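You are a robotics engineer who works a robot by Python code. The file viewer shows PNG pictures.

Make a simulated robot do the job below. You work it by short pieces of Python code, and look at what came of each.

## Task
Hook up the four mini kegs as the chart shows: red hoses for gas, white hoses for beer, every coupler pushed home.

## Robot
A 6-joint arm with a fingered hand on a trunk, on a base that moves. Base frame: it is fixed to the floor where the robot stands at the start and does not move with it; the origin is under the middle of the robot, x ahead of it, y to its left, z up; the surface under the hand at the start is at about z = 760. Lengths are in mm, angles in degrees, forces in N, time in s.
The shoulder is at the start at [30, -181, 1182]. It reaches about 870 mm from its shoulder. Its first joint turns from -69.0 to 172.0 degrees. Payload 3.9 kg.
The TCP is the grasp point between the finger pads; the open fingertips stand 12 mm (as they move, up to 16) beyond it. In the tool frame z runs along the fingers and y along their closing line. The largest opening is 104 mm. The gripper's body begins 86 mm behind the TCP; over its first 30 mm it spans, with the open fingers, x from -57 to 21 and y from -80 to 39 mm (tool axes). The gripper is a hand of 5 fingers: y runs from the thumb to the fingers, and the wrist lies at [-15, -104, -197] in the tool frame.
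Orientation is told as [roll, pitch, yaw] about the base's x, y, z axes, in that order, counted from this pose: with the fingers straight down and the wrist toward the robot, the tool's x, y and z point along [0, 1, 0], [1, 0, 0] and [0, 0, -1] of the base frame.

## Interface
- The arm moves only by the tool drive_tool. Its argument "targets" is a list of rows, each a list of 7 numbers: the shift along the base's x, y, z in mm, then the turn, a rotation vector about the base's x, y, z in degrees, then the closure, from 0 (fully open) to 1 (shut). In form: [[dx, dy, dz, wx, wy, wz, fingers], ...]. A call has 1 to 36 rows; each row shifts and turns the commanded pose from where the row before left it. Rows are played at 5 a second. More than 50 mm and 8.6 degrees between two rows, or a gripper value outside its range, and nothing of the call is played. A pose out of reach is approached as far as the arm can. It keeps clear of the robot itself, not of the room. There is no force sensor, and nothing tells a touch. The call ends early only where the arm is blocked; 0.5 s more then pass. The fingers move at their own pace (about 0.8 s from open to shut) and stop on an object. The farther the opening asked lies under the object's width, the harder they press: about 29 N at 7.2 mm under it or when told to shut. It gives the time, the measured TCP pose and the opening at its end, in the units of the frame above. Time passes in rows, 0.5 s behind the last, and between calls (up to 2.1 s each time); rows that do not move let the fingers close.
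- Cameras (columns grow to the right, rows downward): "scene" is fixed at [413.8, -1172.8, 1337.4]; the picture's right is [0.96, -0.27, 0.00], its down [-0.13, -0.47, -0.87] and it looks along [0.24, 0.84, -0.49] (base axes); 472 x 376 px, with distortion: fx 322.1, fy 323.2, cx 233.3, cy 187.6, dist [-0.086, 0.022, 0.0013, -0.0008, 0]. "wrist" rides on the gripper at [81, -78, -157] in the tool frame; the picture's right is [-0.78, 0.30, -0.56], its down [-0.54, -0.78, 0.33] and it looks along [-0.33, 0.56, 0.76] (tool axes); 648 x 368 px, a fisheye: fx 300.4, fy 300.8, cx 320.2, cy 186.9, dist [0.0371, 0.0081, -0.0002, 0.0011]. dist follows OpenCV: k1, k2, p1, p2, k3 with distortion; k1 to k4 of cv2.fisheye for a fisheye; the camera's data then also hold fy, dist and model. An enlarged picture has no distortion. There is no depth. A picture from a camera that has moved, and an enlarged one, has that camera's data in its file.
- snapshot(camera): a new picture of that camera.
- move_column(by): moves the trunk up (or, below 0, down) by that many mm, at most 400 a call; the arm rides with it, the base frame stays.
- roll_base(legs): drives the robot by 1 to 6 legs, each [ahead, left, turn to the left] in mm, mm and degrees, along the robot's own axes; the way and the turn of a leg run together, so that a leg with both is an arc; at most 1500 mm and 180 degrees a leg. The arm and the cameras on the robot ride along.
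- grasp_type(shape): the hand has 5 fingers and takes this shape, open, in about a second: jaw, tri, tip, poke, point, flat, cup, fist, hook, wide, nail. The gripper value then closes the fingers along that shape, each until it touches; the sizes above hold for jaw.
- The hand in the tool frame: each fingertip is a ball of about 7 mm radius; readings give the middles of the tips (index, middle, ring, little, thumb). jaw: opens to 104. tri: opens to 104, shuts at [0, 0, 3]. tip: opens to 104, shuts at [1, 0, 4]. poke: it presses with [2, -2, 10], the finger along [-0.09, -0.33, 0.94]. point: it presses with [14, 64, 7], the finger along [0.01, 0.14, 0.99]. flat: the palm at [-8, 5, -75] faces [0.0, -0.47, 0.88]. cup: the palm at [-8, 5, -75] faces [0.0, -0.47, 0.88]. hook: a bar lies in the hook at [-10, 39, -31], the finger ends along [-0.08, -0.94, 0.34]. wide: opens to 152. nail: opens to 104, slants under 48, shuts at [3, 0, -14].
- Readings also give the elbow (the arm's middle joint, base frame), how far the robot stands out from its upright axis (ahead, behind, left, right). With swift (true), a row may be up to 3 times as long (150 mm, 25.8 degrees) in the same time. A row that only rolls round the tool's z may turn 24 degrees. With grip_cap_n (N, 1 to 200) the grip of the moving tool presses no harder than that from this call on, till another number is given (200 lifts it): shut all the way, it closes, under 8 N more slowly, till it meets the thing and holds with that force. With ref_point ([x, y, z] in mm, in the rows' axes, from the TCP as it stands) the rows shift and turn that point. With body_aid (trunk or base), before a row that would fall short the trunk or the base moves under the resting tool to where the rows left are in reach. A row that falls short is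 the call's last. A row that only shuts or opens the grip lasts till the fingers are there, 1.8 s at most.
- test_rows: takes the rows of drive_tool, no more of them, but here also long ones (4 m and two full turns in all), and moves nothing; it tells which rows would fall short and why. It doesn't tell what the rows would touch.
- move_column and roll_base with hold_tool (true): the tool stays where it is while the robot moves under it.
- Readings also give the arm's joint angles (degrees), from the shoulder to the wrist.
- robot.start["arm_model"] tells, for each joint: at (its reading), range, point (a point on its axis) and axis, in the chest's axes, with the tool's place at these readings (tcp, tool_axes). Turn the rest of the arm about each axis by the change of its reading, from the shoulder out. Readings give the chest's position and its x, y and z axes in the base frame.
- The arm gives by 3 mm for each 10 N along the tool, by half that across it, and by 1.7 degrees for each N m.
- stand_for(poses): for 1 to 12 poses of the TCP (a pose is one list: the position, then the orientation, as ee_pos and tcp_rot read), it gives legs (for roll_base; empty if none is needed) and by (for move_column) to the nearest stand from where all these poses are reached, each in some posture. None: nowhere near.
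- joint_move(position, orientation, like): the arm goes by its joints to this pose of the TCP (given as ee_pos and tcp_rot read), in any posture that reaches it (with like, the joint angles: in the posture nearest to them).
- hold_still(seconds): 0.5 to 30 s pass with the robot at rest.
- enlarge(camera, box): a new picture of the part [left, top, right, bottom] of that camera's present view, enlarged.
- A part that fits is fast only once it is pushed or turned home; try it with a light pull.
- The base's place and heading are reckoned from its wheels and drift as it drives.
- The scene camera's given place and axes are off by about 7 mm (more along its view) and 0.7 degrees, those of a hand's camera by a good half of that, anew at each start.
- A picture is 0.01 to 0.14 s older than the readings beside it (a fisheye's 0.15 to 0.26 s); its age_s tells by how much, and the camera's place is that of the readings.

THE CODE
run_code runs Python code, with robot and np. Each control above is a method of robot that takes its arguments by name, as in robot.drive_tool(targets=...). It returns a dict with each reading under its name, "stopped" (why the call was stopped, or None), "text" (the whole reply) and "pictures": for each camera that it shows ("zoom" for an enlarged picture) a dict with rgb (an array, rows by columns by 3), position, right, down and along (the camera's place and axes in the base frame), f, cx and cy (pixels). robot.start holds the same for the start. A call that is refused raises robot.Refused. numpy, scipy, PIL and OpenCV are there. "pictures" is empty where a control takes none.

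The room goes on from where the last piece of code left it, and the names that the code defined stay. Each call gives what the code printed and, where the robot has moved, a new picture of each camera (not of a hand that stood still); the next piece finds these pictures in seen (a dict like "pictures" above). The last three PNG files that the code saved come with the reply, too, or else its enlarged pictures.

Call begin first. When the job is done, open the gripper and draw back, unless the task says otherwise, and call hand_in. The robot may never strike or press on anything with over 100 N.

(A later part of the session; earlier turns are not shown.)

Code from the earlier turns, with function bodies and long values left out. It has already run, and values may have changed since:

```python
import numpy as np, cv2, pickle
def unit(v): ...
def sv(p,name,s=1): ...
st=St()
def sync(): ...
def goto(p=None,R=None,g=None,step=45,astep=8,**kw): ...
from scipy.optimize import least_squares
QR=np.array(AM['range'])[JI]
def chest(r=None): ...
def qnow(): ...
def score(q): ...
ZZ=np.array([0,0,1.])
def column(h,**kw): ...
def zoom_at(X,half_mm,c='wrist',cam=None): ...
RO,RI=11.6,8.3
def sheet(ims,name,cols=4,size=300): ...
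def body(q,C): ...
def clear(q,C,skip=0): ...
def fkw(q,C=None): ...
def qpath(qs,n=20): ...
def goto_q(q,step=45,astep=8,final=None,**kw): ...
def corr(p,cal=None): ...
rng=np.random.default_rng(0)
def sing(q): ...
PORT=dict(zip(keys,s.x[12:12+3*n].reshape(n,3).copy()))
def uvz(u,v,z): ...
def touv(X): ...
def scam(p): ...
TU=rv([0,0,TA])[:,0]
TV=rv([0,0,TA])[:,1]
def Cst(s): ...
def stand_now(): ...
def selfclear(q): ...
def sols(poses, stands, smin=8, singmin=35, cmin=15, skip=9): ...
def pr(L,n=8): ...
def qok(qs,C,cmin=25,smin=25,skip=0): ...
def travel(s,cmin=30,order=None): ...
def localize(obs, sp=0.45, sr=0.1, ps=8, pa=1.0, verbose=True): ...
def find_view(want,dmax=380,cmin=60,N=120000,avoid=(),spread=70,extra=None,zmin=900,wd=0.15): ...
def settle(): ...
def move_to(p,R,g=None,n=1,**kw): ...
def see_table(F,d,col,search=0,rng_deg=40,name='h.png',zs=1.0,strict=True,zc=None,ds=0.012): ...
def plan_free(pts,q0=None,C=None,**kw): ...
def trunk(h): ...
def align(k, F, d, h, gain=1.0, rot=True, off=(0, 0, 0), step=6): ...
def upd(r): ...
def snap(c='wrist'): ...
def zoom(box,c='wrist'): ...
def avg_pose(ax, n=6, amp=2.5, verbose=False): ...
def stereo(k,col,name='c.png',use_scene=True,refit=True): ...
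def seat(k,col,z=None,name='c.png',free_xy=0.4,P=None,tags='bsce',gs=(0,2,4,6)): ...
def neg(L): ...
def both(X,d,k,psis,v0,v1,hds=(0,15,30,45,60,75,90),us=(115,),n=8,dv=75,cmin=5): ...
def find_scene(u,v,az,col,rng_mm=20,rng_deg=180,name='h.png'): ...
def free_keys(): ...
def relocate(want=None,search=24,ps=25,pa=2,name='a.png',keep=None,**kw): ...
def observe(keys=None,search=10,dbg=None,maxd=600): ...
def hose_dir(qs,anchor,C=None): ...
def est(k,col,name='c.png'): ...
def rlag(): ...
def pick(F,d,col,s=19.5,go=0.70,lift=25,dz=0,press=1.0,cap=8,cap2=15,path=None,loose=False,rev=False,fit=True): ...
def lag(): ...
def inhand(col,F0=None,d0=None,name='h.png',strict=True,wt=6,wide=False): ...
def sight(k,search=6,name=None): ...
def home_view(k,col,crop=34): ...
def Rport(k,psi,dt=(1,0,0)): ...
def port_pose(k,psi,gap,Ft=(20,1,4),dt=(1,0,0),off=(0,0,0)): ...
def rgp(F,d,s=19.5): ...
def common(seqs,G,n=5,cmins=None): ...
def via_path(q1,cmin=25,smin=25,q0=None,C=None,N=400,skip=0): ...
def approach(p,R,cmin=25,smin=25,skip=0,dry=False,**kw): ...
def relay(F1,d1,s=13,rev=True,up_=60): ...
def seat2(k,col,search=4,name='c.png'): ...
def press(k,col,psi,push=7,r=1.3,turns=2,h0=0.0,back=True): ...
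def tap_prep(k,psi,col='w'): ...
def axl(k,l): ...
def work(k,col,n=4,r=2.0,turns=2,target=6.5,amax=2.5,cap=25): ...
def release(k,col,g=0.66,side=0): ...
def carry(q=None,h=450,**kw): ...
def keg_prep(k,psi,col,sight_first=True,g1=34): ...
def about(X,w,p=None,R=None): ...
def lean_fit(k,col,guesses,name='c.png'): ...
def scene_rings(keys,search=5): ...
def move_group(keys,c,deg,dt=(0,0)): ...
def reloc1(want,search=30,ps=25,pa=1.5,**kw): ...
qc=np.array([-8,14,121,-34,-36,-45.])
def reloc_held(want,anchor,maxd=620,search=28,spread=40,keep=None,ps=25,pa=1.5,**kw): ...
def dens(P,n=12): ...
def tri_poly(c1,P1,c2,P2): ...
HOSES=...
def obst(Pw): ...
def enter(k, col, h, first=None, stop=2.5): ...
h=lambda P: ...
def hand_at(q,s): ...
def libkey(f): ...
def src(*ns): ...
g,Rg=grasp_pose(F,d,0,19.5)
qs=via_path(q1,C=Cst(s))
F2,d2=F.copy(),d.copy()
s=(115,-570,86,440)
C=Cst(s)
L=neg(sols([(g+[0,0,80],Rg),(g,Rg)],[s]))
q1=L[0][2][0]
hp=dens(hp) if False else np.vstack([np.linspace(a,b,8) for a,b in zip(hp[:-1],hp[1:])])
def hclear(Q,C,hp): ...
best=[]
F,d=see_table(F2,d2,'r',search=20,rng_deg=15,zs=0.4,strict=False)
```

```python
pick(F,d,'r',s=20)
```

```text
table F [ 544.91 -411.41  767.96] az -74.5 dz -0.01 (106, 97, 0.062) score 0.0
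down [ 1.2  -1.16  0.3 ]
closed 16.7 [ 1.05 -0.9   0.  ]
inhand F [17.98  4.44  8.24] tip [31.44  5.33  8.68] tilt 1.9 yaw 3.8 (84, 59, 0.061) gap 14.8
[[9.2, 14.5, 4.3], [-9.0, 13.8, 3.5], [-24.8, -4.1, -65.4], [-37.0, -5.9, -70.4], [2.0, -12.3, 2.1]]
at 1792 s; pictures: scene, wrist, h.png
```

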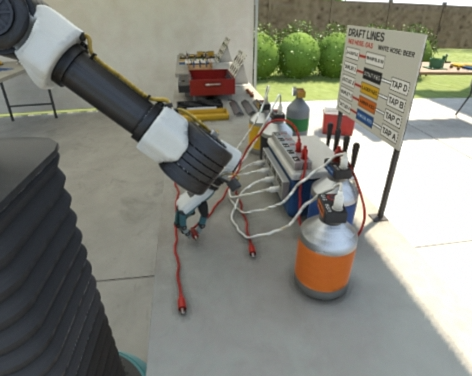

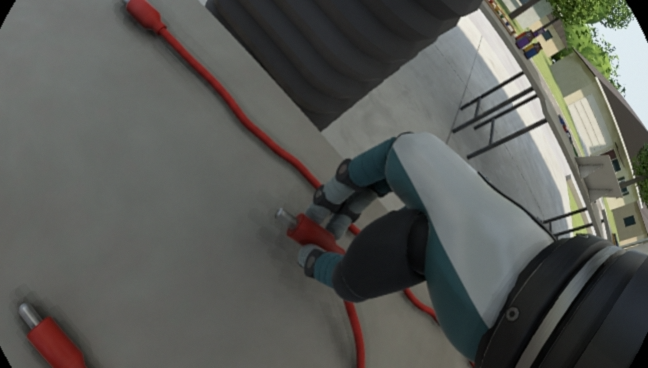

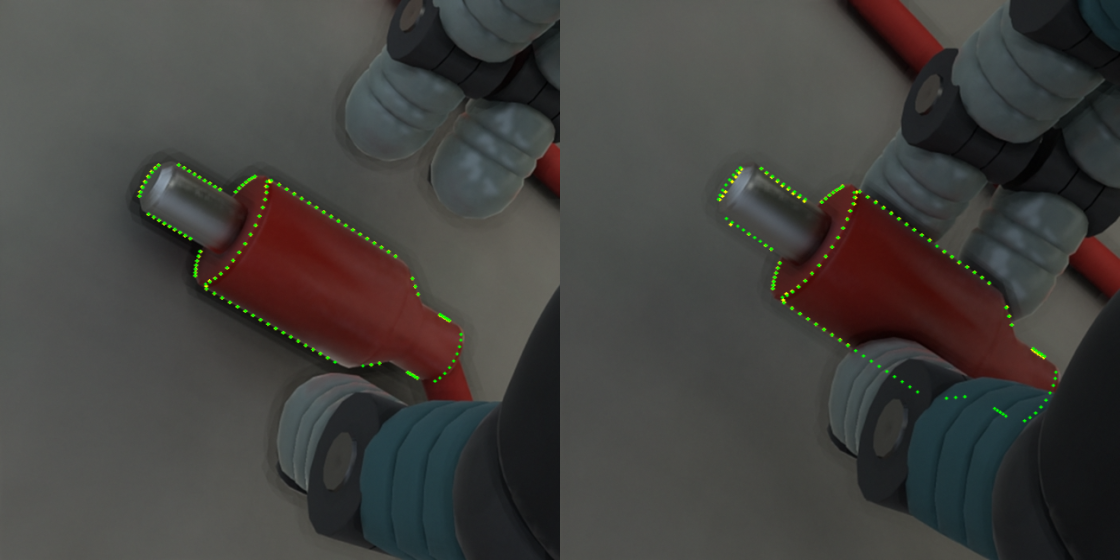

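```python
print({k:np.array(v).shape for k,v in HOSES.items()})
H=np.array(HOSES['w3']); print(H[::max(1,len(H)//25)].round())
print({k:touv(PORT[k]).round(1) for k in ['AG','AB','PG','PB']})
sv(zoom([290,160,380,240],'scene')['rgb'],'a.png')
import dis
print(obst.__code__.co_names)
```

```text
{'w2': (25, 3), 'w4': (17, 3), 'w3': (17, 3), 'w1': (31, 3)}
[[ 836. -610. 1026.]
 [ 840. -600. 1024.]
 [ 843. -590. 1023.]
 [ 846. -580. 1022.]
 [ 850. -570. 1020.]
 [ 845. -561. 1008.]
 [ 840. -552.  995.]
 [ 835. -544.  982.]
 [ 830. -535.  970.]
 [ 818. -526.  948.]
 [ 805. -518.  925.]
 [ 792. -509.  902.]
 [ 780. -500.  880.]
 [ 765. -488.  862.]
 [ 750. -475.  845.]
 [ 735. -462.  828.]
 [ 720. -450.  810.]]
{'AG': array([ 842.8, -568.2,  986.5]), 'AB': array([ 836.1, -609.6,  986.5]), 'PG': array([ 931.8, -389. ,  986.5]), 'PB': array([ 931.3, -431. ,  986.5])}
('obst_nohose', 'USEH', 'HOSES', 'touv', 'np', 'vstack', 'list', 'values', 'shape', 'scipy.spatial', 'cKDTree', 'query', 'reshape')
at 1792 s; pictures: a.png
```

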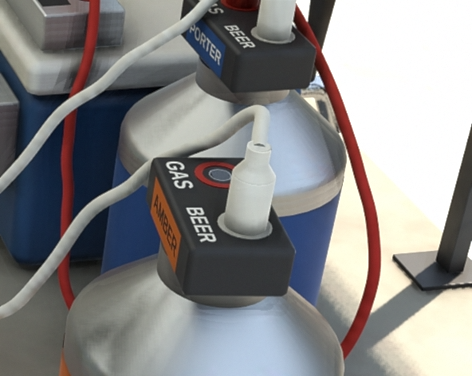

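```python
print(qnow().round(), touv(st.p).round())
s2=(115,-850,68,440)
for k,s in enumerate([stand_now(),s2]):
    P,R=fkw(qc,Cst(s)); print('qc at',np.round(s),touv(P).round(),(R[:,0]@np.array([TU,TV,ZZ]).T).round(1))
q1=plan_free([(545,-400,850),(550,-400,920)])
pa=qpath([q1[-1],qc],10)
for q in pa:
    P,R=fkw(q); print(q.round(),touv(P).round(),(R[:,0]@np.array([TU,TV,ZZ]).T).round(1),round(np.linalg.norm(P-PORT['M3'])),round(clear(q,chest())[0]),round(sing(q)[0]))
```

```text
[ -16.   50.   93.   84.  -89. -112.] [ 540. -393.  796.]
qc at [ 116. -570.   85.  440.] [ 529. -133. 1116.] [-0. -0. -1.]
qc at [ 115 -850   68  440] [ 639. -555. 1116.] [-0. -0. -1.]
[ -17.   57.   98.   90.  -95. -107.] [ 545. -400.  850.] pin [ 0.3 -0.9  0.1] [ 50.  82. 219.]
[-18.  70. 106. 101. -95. -96.] [ 550. -400.  920.] pin [ 0.3 -0.9  0.2] [101.  56. 225.]
[-18.  70. 106. 101. -95. -96.] [ 550. -400.  920.] [ 0.3 -0.9  0.2] 376 149 56
[-17.  64. 107.  86. -89. -91.] [ 560. -363.  890.] [ 0.2 -1.   0.1] 355 117 62
[-16.  58. 109.  71. -82. -85.] [ 568. -321.  874.] [ 0.1 -1.  -0. ] 336 99 70
[-15.  51. 111.  56. -75. -79.] [ 574. -277.  873.] [-0.  -1.  -0.2] 321 94 79
[-14.  45. 113.  41. -69. -74.] [ 576. -234.  887.] [-0.1 -0.9 -0.4] 311 106 90
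[-12.  39. 114.  26. -62. -68.] [ 576. -196.  915.] [-0.1 -0.8 -0.6] 309 133 102
[-11.  33. 116.  11. -56. -62.] [ 571. -165.  955.] [-0.2 -0.6 -0.8] 316 174 111
[-10.  26. 118.  -4. -49. -56.] [ 562. -145. 1005.] [-0.1 -0.4 -0.9] 334 216 112
[ -9.  20. 119. -19. -43. -51.] [ 548. -134. 1060.] [-0.1 -0.2 -1. ] 364 202 96
[ -8.  14. 121. -34. -36. -45.] [ 528. -133. 1117.] [-0. -0. -1.] 403 196 70
at 1792 s; pictures: none, as the robot has not moved
```

```python
sync(); goto_q(q1[0],step=15,astep=4); sync(); goto_q(q1[1],step=20,astep=4); sync(); goto_q(qc,step=20,astep=4); settle(); print(st.r['finger_gap'],touv(st.p).round()); inhand('r'); sv(zoom([140,40,360,290],'scene')['rgb'],'a.png')
```

```text
14.5 [ 532. -131. 1112.]
inhand F [19.57  2.82  5.27] tip [33.05  3.58  5.47] tilt 0.8 yaw 3.2 (91, 81, 0.033) gap 14.5
at 1803 s; pictures: scene, wrist, h.png, a.png
```

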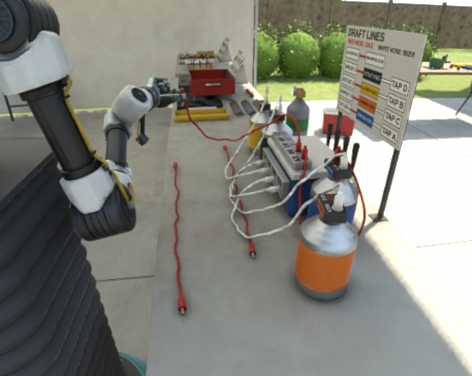

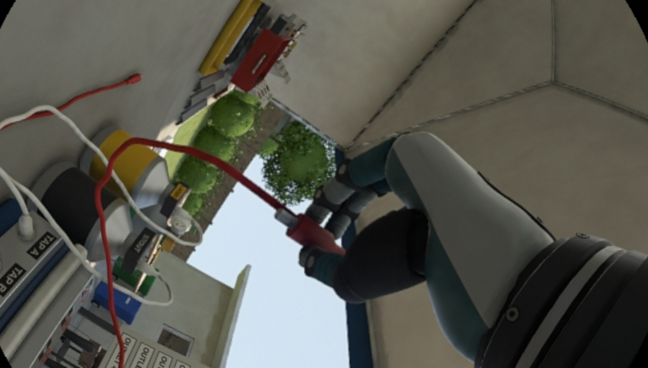

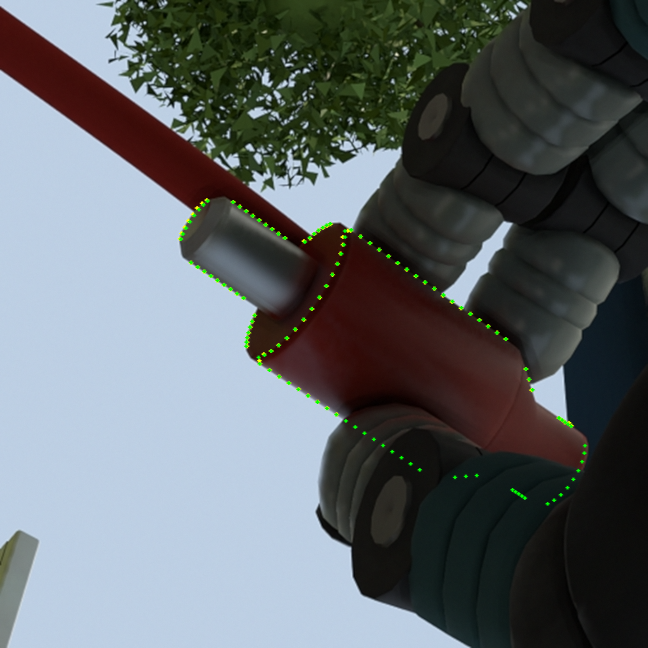

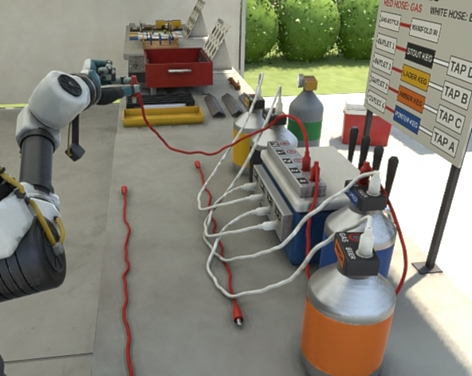

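```python
ims=[]
for s in [(115,-700,76),(115,-850,68)]:
    travel(s); print(touv(st.p).round(),st.r['finger_gap']); ims.append(zoom([140,40,400,300],'scene')['rgb'])
sheet(ims,'a.png',cols=2,size=600)
```

```text
stand [ 116. -695.   76.  438.] turn_first 196
[ 594. -331. 1113.] 14.8
stand [ 120. -848.   68.  438.] turn_first 194
[ 643. -556. 1112.] 14.7
at 1809 s; pictures: scene, wrist, a.png
```

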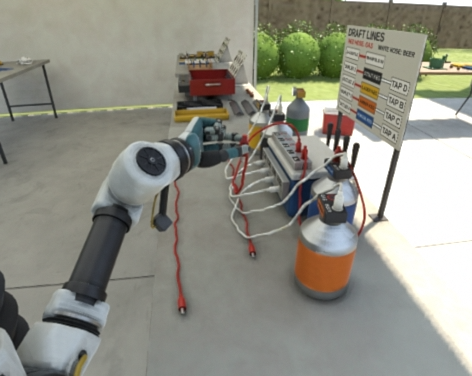

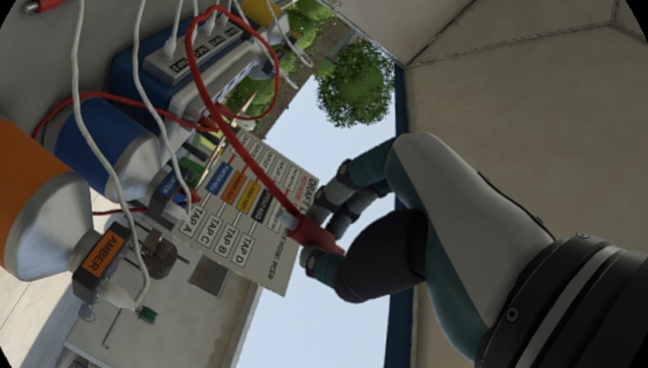

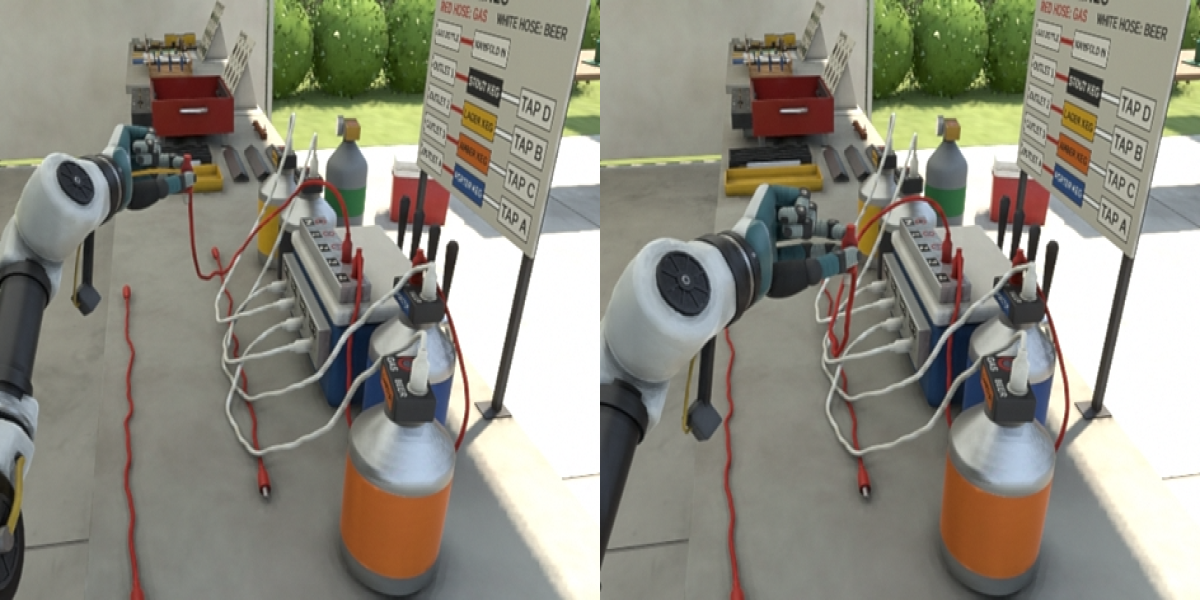

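```python
print(qnow().round(), (st.R.T@np.array([TU,TV,ZZ]).T).round(2))
for want in (['AG','M2'],['AG']):
    for sp in (35,45,55):
        q=find_view(want,dmax=420,spread=sp,zmin=1030,wd=0.05)
        if q is not None:
            P,R=fkw(q); print(want,sp,q.round(),touv(P).round(),(R.T@np.array([TU,TV,ZZ]).T).round(1).tolist(),round(np.linalg.norm(P-PORT['M3'])))
for psi in (0,-10,-20,-30):
  for h in (200,250,320,400):
    L=neg(sols([port_pose('AG',psi,g_,st.Ft,st.dt) for g_ in (100,30,-10)],[(*stand_now()[:3],h)],cmin=-50)); print(psi,h,end=' '); pr(L,1); print() if not L else None
```

```text
[ -8.  14. 120. -35. -36. -44.] [[-0.05 -0.03 -1.  ]
 [-0.21  0.98 -0.02]
 [ 0.98  0.21 -0.06]]
['AG', 'M2'] 45 [ 18.  22. 105. -36. -65.  25.] [ 753. -542. 1167.] [[-0.4, 0.8, -0.4], [0.5, 0.6, 0.6], [0.7, 0.0, -0.7]] 408
['AG', 'M2'] 55 [ 20.  27. 109. -22. -67.   3.] [ 761. -540. 1190.] [[-0.5, 0.6, -0.6], [0.4, 0.8, 0.5], [0.8, 0.0, -0.6]] 417
['AG'] 35 [  2.  31. 121. -32. -50. -42.] [ 712. -573. 1227.] [[0.1, -0.1, -1.0], [-0.1, 1.0, -0.1], [1.0, 0.1, 0.1]] 479
['AG'] 45 [  9.  24. 110. -34. -50. -65.] [ 742. -553. 1198.] [[0.2, -0.4, -0.9], [0.1, 0.9, -0.4], [1.0, 0.0, 0.2]] 437
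['AG'] 55 [ 10.  29. 104. -38. -51. -38.] [ 784. -573. 1187.] [[0.1, -0.1, -1.0], [0.1, 1.0, -0.1], [1.0, -0.1, 0.1]] 435
0 200 
0 250 
0 320 27 (120, -848, 68, 320) [  8.  51. 106. -18. -47. -25.] [  3.  41.  93. -40. -33. -11.] 25
0 400 21 (120, -848, 68, 400) [  4.  42.  96. -32. -36. -19.] [  3.  35.  77. -67. -24.  13.] 25
-10 200 27 (120, -848, 68, 200) [ 36.  49. 114. -10. -72. -45.] [ 18.  48. 111. -22. -61. -28.] 22
-10 250 34 (120, -848, 68, 250) [ 27.  44. 110. -17. -65. -41.] [ 14.  40. 103. -31. -53. -26.] 22
-10 320 38 (120, -848, 68, 320) [ 18.  38. 102. -27. -55. -35.] [ 10.  33.  90. -45. -42. -16.] 22
-10 400 30 (120, -848, 68, 400) [ 12.  33.  92. -39. -45. -23.] [  9.  29.  75. -65. -34.   4.] 22
-20 200 37 (120, -848, 68, 200) [ 45.  35. 107. -25. -76. -53.] [ 28.  35. 104. -33. -66. -36.] 16
-20 250 36 (120, -848, 68, 250) [ 35.  33. 103. -30. -69. -46.] [ 22.  31.  97. -41. -59. -29.] 21
-20 320 32 (120, -848, 68, 320) [ 25.  30.  96. -38. -60. -36.] [ 17.  27.  85. -52. -50. -17.] 21
-20 400 29 (120, -848, 68, 400) [ 19.  27.  86. -49. -52. -23.] [ 15.  24.  70. -68. -43.   2.] 21
-30 200 32 (120, -848, 68, 200) [ 51.  27.  98. -39. -76. -53.] [ 35.  28.  96. -45. -70. -37.] 12
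-30 250 30 (120, -848, 68, 250) [ 41.  26.  94. -43. -71. -45.] [ 29.  25.  89. -51. -64. -28.] 22
-30 320 27 (120, -848, 68, 320) [ 32.  24.  87. -50. -64. -33.] [ 24.  22.  77. -60. -57. -14.] 22
-30 400 25 (120, -848, 68, 400) [ 25.  22.  78. -58. -58. -19.] [ 22.  20.  62. -73. -52.   3.] 22
at 1809 s; pictures: none, as the robot has not moved
```

```python
sync(); goto_q(np.array([9,24,110,-34,-50,-65.]),step=20,astep=4); settle(); dbg=[]
o=observe(['AG'],search=28,dbg=dbg); print(len(o)); 
if o: st.obs=[o]; localize(st.obs,ps=25,pa=0.5)
sheet(dbg,'b.png',cols=2,size=400); cA=corr(snap()); zA=corr(zoom_at(PORT['AG']+15*ZZ,110,cam=cA)); sv(zA['rgb'],'a.png'); src('tri_poly','dens')
```

```text
1
loc [['AG']] shift [-0.93  3.65  0.  ] dyaw 0.02 maxres 0.1
# none tri_poly
# none dens
at 1813 s; pictures: scene, wrist, b.png, a.png
```

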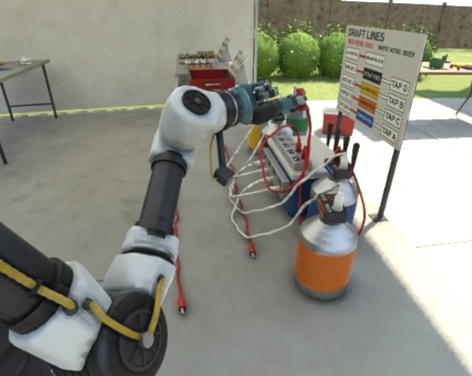

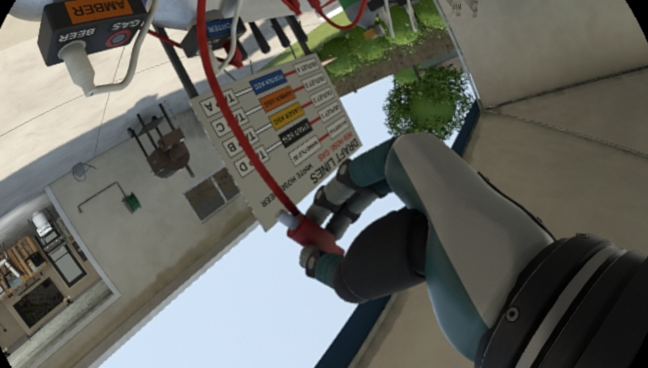

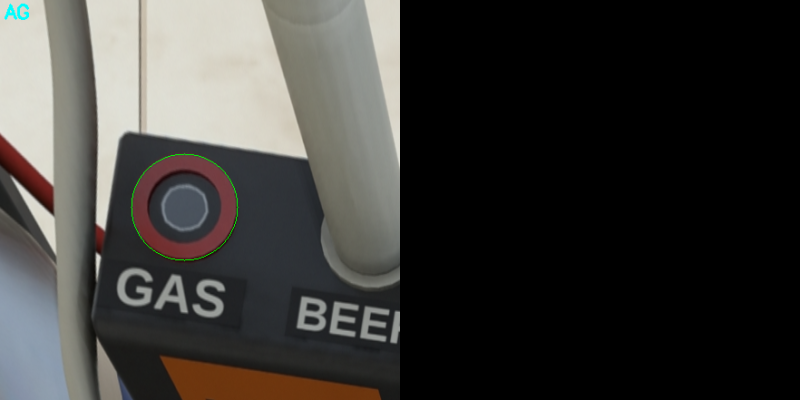

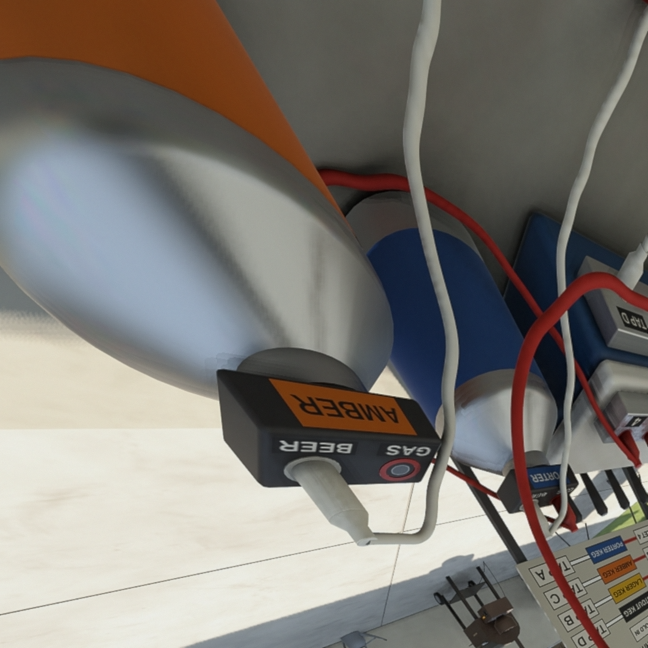

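```python
zS=scam(zoom([290,170,360,230],'scene')); sv(zS['rgb'],'a.png'); print(zS['rgb'].shape)
```

```text
(376, 472, 3)
at 1815 s; pictures: a.png
```

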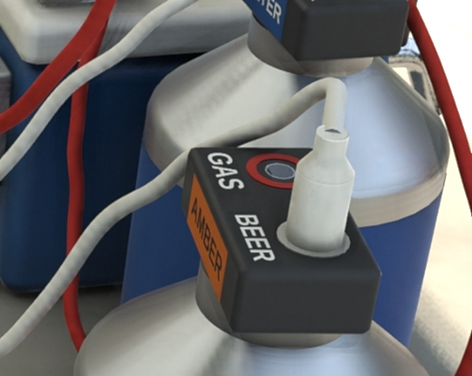

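```python
P1=[(372,538),(395,539),(415,537),(428,528),(435,495),(444,455),(449,410),(449,340),(436,275),(415,180),(414,110)]
P2=[(334,135),(336,105),(334,88),(322,88),(290,108),(240,135),(185,168),(140,198),(105,222),(60,280),(5,340)]
print(tri_poly(zA,P1,zS,P2).round(1)); print(touv(PORT['AG']),touv(PORT['AB']))
```

```text
[[ 838.8 -605.9 1023.6    0. ]
 [ 827.3 -599.6 1031.2    0.2]
 [ 841.7 -584.9 1027.     0. ]
 [ 856.4 -569.1 1017.7    0.2]
 [ 872.7 -544.3  989.7    0.2]
 [ 836.5 -540.2  982.8    0.1]
 [ 824.6 -526.2  962.     0.1]
 [ 805.9 -512.1  934.     0.4]
 [ 794.8 -505.2  907.6    0.3]
 [ 777.5 -500.7  878.2    0.5]
 [ 774.6 -484.6  856.1   14.3]]
[ 842.78 -568.17  986.51] [ 836.12 -609.63  986.52]
at 1815 s; pictures: none, as the robot has not moved
```

```python
print(QR)
q=qnow()
for q6 in (-65,-90,-115,-140,-160):
    q[5]=q6; P,R=fkw(q); print(q6,touv(P).round(),(R.T@np.array([TU,TV,ZZ]).T).round(2).tolist(),'down in tool',(R.T@-ZZ).round(2),round(clear(q,chest())[0]),round(selfclear(q[None])[0]))
print(np.array(st.r['fingertips']))
```

```text
[[ -66.  170.]
 [ -23.  147.]
 [   2.  144.]
 [-164.  164.]
 [-115.  115.]
 [-172.  172.]]
-65 [ 745. -556. 1199.] [[0.23, -0.38, -0.9], [0.07, 0.92, -0.38], [0.97, 0.02, 0.24]] down in tool [ 0.9   0.38 -0.24] 176 130
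-90 [ 743. -552. 1215.] [[0.43, -0.65, -0.63], [0.19, 0.74, -0.65], [0.88, 0.16, 0.44]] down in tool [ 0.63  0.65 -0.44] 176 130
-115 [ 738. -543. 1227.] [[0.55, -0.8, -0.24], [0.36, 0.48, -0.8], [0.75, 0.35, 0.55]] down in tool [ 0.24  0.8  -0.55] 168 130
-140 [ 729. -530. 1234.] [[0.57, -0.8, 0.2], [0.56, 0.2, -0.81], [0.6, 0.57, 0.56]] down in tool [-0.2   0.81 -0.56] 166 130
-160 [ 722. -519. 1234.] [[0.51, -0.69, 0.52], [0.71, -0.01, -0.71], [0.49, 0.73, 0.48]] down in tool [-0.52  0.71 -0.48] 163 130
[[  7.4  14.4   3.5]
 [ -9.   13.8   3.5]
 [-24.8  -4.1 -65.4]
 [-37.   -5.9 -70.4]
 [  1.4 -12.5   2.5]]
at 1815 s; pictures: none, as the robot has not moved
```

```python
def tilt_ik(p,down,q0,C=None,wp=0.05,dirw=None):
    C=C or chest(); sg=np.sign(q0[4]); down=unit(down); dirw=-ZZ if dirw is None else unit(dirw)
    def res(q):
        P,R=fkw(q,C); m=np.minimum(q-QR[:,0],QR[:,1]-q)
        return np.concatenate([(P-p)*wp,(q-q0)/np.array([60,60,60,80,60,150.]),np.maximum(0,18-m)/3,[max(0,25-sg*q[4])/3,max(0,38-q[2])/3,max(0,8-q[1])/3,max(0,50-sing(q)[0])/5],8*(R.T@dirw-down)])
    return least_squares(res,q0,max_nfev=80).x
def tilt_plan(seq,q=None,**kw):
    q=qnow() if q is None else q; out=[]
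    for p,dn in seq:
        q1=tilt_ik(uvz(*p),dn,q,**kw); P,R=fkw(q1); print(q1.round(),touv(P).round(),'down',(R.T@-ZZ).round(2),'V',(R.T@TV).round(2),np.round(qok([q,q1],chest(),skip=0))); out.append(q1); q=q1
    return out
T=tilt_plan([((690,-560,1150),(.8,.3,.4)),((680,-560,1120),(.3,.8,.5)),((680,-570,1100),(-.2,.9,.3)),((700,-580,1120),(-.2,.9,-.4)),((730,-580,1130),(.5,.7,-.4)),((740,-580,1110),(1,0,0))])
```

```text
[ 21.  14. 116. -18. -88. -61.] [ 690. -560. 1149.] down [0.86 0.31 0.41] V [-0.27  0.95 -0.15] [160. 115. 103.]
[  15.   48.  122.   49.  -97. -118.] [ 681. -560. 1118.] down [0.32 0.82 0.48] V [-0.79 -0.04  0.61] [154.  62. 103.]
[   2.   49.  126.   31.  -88. -154.] [ 684. -572. 1100.] down [-0.16  0.94  0.31] V [-0.43 -0.35  0.83] [139.  50. 216.]
[ -11.   31.  117.  -27.  -48. -133.] [ 700. -580. 1122.] down [-0.2   0.91 -0.37] V [-0.7   0.13  0.7 ] [108.  50. 154.]
[ -6.  30. 110. -37. -41. -83.] [ 730. -580. 1131.] down [ 0.53  0.74 -0.41] V [-0.69  0.66  0.31] [116.  87. 153.]
[ -3.  28. 105. -48. -39. -16.] [ 740. -580. 1111.] down [1.   0.01 0.01] V [-0.01  1.    0.  ] [110.  85. 152.]
at 1815 s; pictures: none, as the robot has not moved
```

```python
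ims=[]
for q in T[:5]:
    sync(); goto_q(q,step=20,astep=5); settle(); ims.append(snap()['rgb']); print(st.r['finger_gap'])
sheet(ims,'a.png',cols=3,size=500)
```

```text
14.8
14.7
14.7
14.7
14.7
at 1834 s; pictures: scene, wrist, a.png
```

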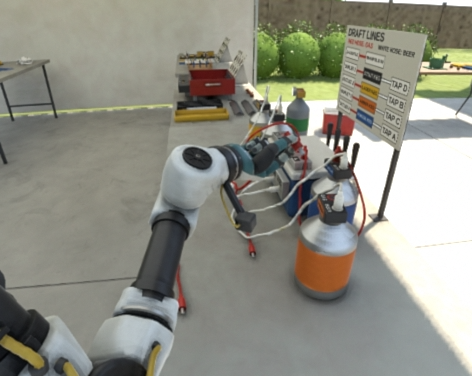

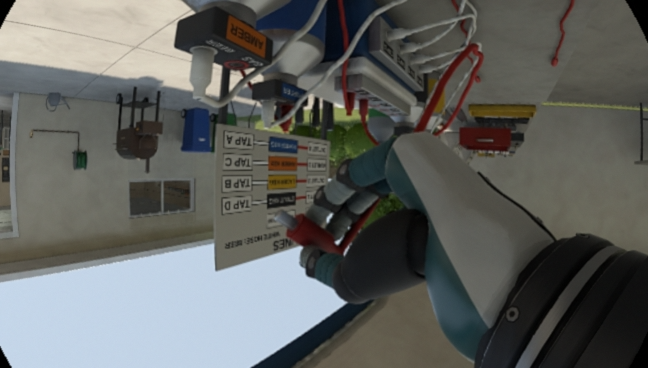

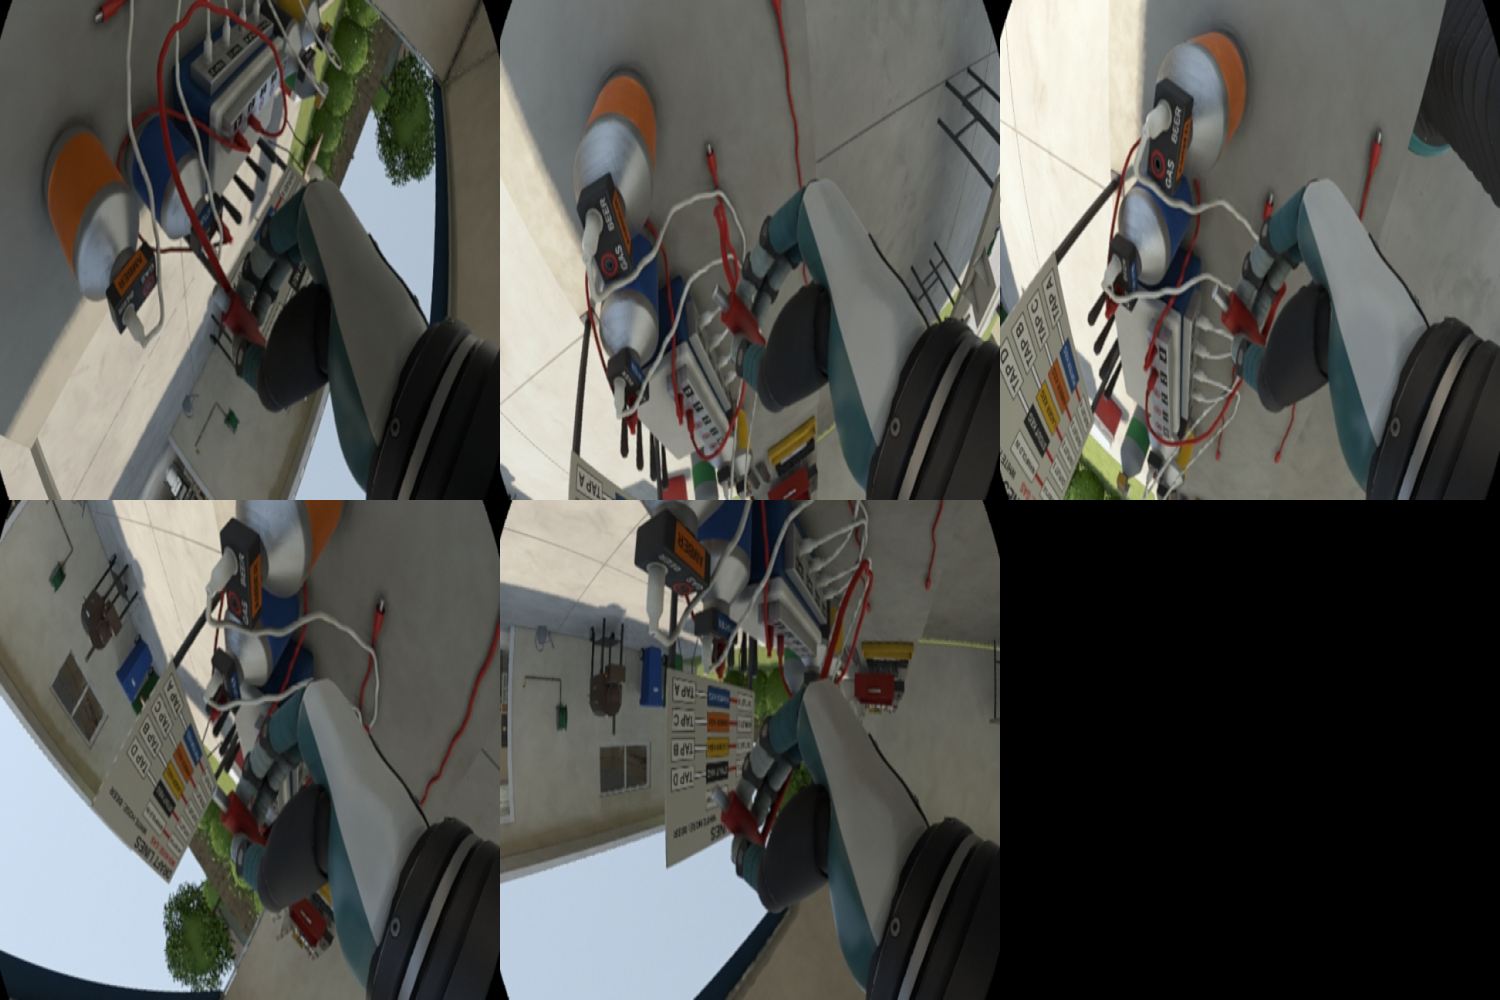

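```python
PS=-15
p,R=port_pose('AG',PS,100,st.Ft,st.dt); p=p-70*TU
approach(p,R,step=20,astep=4); trunk(280); settle(); inhand('r'); print(qnow().round()); sv(zoom([200,90,380,290],'scene')['rgb'],'a.png'); src('stereo','sight','avg_pose')
```

```text
inhand F [18.42  2.44  5.71] tip [31.9   2.47  4.91] tilt -3.4 yaw 0.1 (89, 78, 0.032) gap 14.7
[ 27.  23. 113. -35. -69. -50.]
# lib29.py <string>
# none sight
# lib29.py <string>
at 1843 s; pictures: scene, wrist, h.png, a.png
```

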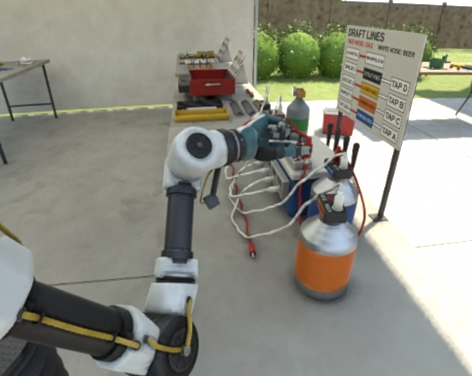

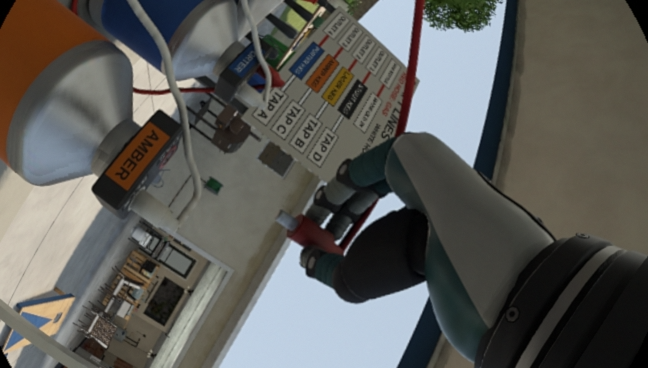

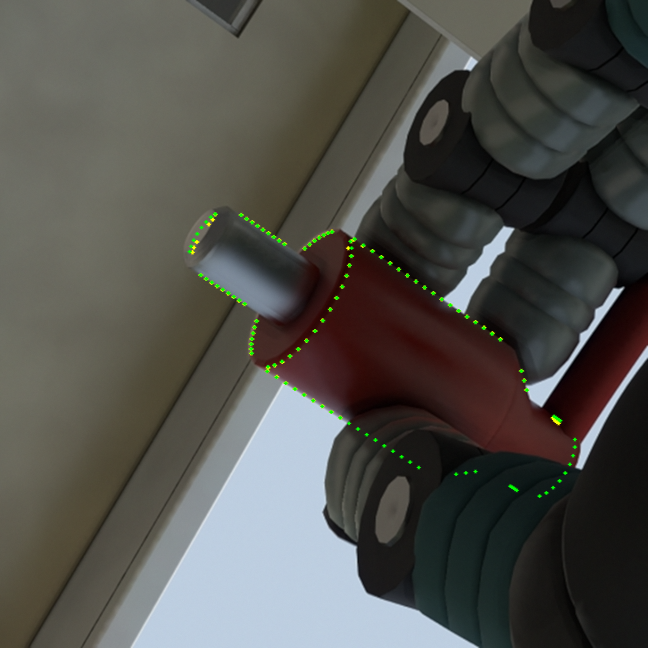

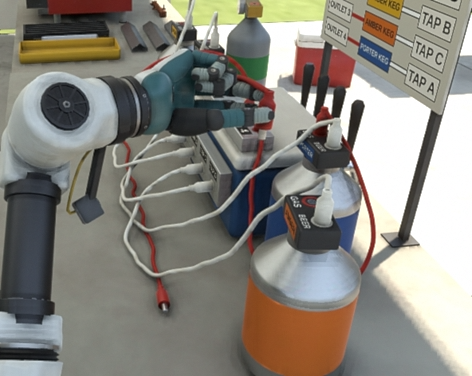

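```python
k='AG'; OFF=-22*TU
move_to(*port_pose(k,PS,120,st.Ft,st.dt,off=-30*TU),step=15); settle(); f,im=sight(k); print(f and {a:f[a] for a in ('rms','n','rad')})
if f and f['rms']<0.15 and f['n']>70 and abs(f['rad']-RO)<0.6: st.obs=st.obs+[[f]]; localize(st.obs,ps=5,pa=.5)
move_to(*port_pose(k,PS,70,st.Ft,st.dt,off=OFF),step=12); move_to(*port_pose(k,PS,34,st.Ft,st.dt,off=OFF),step=8); avg_pose(ZZ,6); settle()
F,d=stereo(k,'r',name='c1.png')
```

```text
AG ring at [2.29 0.49 0.  ] across ray [0.1  0.11 0.52] rad 11.82 rms 0.06 60 0.6
{'rms': np.float64(0.06455876940437762), 'n': 60, 'rad': np.float64(11.820292993773197)}
inhand F [18.87  2.42  5.87] tip [32.37  2.67  5.66] tilt -0.9 yaw 1.1 (91, 76, 0.028) gap 14.7
scene fit (57, 50, 0.062) views 52 depth change -2.7 scene lateral 1.98
  tip [-24.52  -0.48  20.17] face [-24.78  -0.45  33.37] axis off [-0.1  -1.14  0.  ] Ft [19.77  1.27  3.61] dt [ 1.    0.01 -0.04]
at 1855 s; pictures: scene, wrist, c1.png
```

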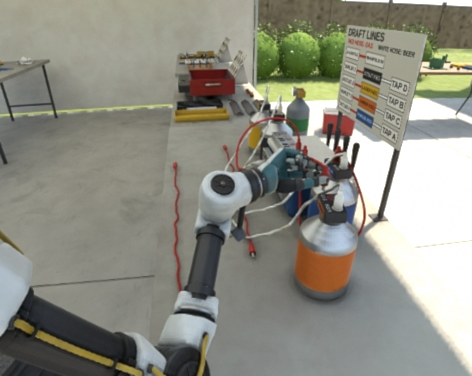

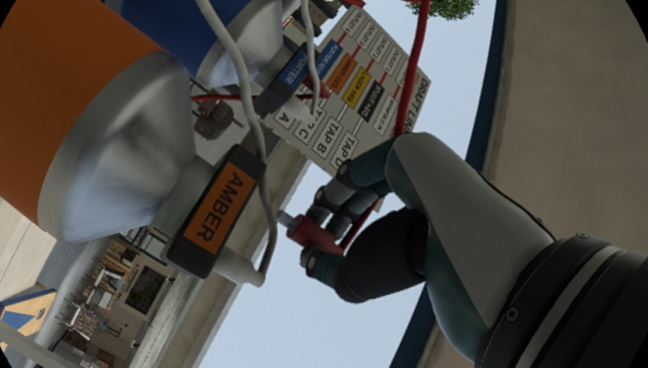

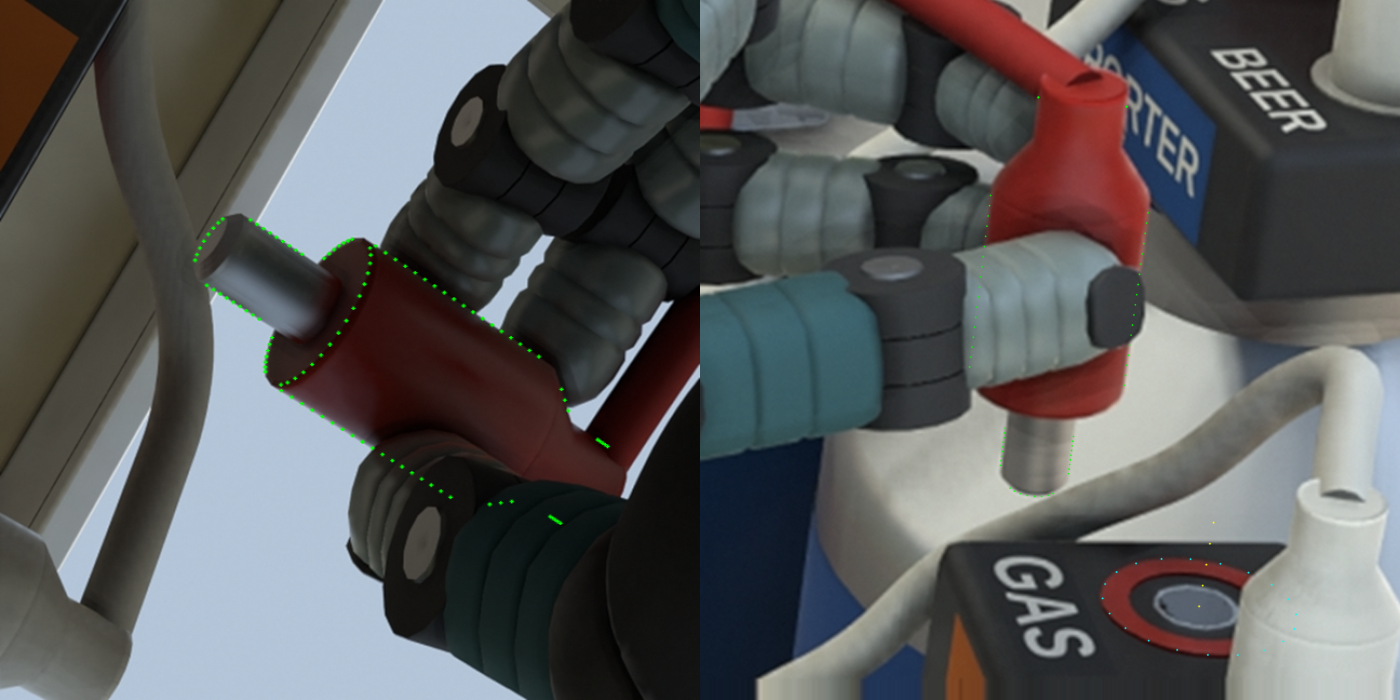

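```python
align(k,F,d,6,gain=.9,off=OFF); F,d=stereo(k,'r',name='c1.png')
align(k,F,d,4,gain=1.0,rot=False,off=-8*TU,step=4); F,d=stereo(k,'r',name='c2.png')
```

```text
inhand F [19.61  1.54  4.24] tip [33.11  1.85  3.96] tilt -1.2 yaw 1.3 (91, 74, 0.046) gap 14.7
scene fit (58, 40, 0.111) views 51 depth change -0.9 scene lateral 0.63
  tip [-22.25  -0.01   5.86] face [-22.36  -0.12  19.06] axis off [ 0.49 -0.49  0.  ] Ft [19.9   1.17  3.52] dt [ 1.    0.02 -0.03]
inhand F [19.14  1.55  4.23] tip [32.61  1.49  3.33] tilt -3.8 yaw -0.3 (91, 74, 0.043) gap 14.7
scene fit (54, 42, 0.063) views 50 depth change -1.0 scene lateral 0.73
  tip [-8.26 -0.08  4.4 ] face [-8.29 -0.13 17.6 ] axis off [ 0.22 -0.15  0.  ] Ft [19.49  1.11  3.37] dt [ 1.    0.01 -0.04]
at 1859 s; pictures: scene, wrist, c1.png, c2.png
```

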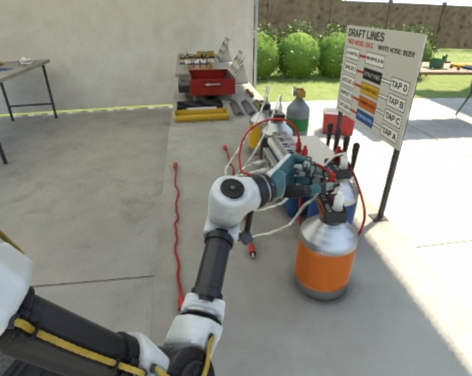

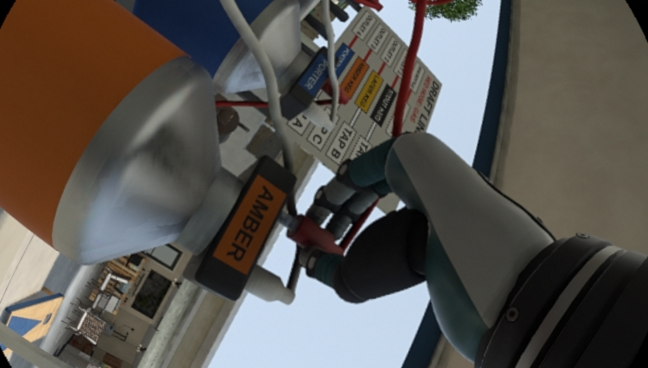

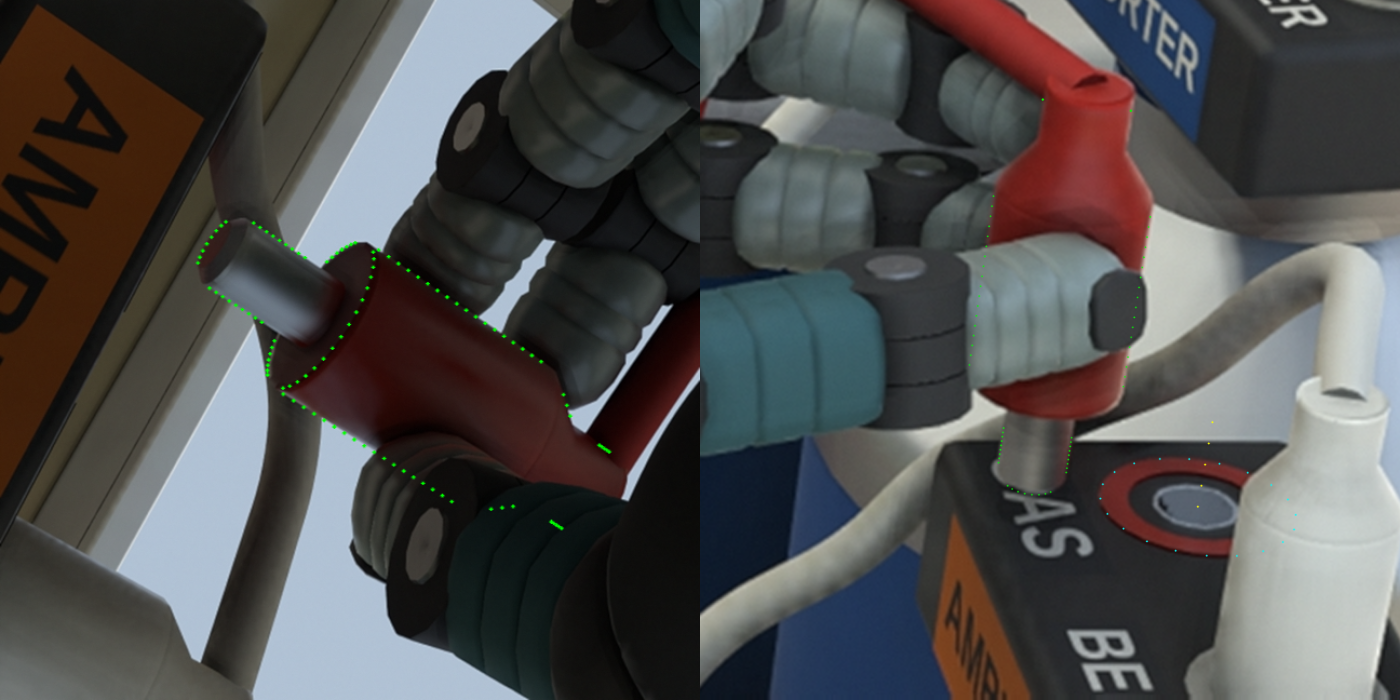

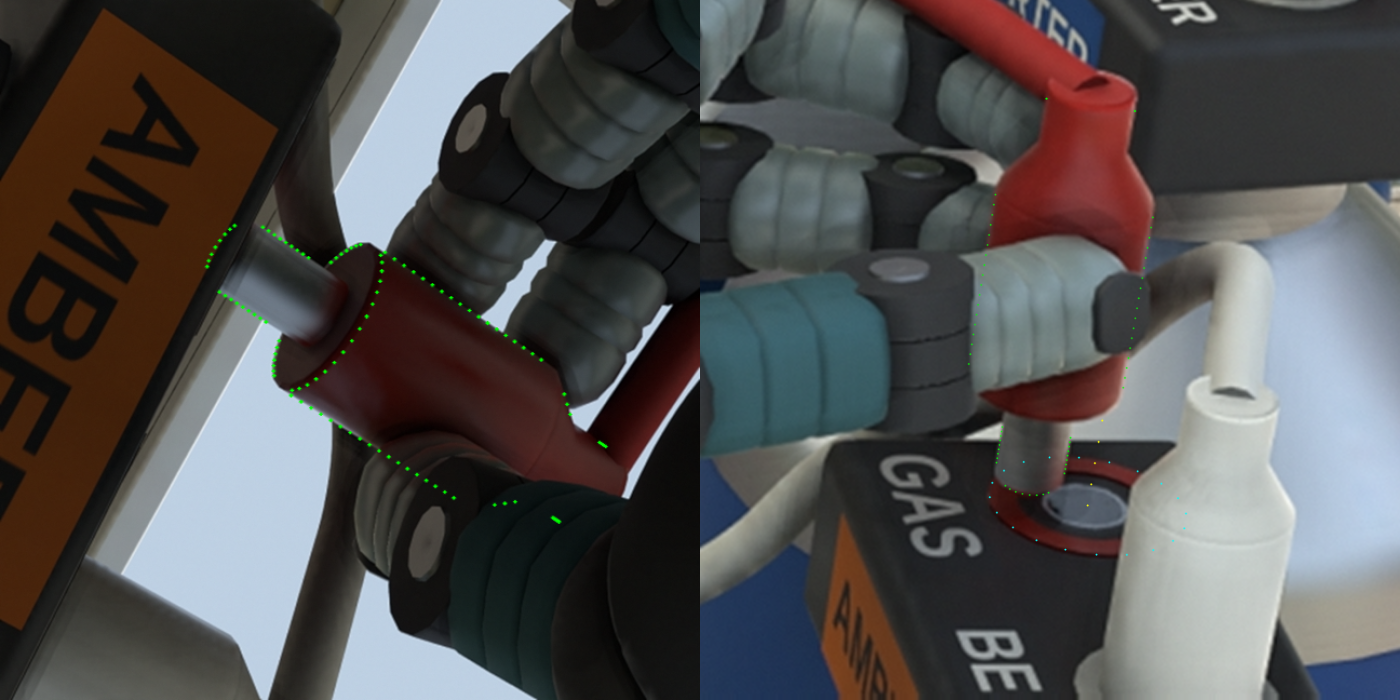

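```python
align(k,F,d,2.8,gain=1.0,rot=False,off=-0.4*TU,step=3); snap(); F,d=est(k,'r'); sv(zoom([230,150,370,290])['rgb'],'a.png')
```

```text
model tip [-0.4  0.   2.8] scene tip [-0.24 -0.3   2.46] (59, 41, 0.107) lag [-0.58  0.5  -1.03]
at 1860 s; pictures: scene, wrist, c.png, a.png
```

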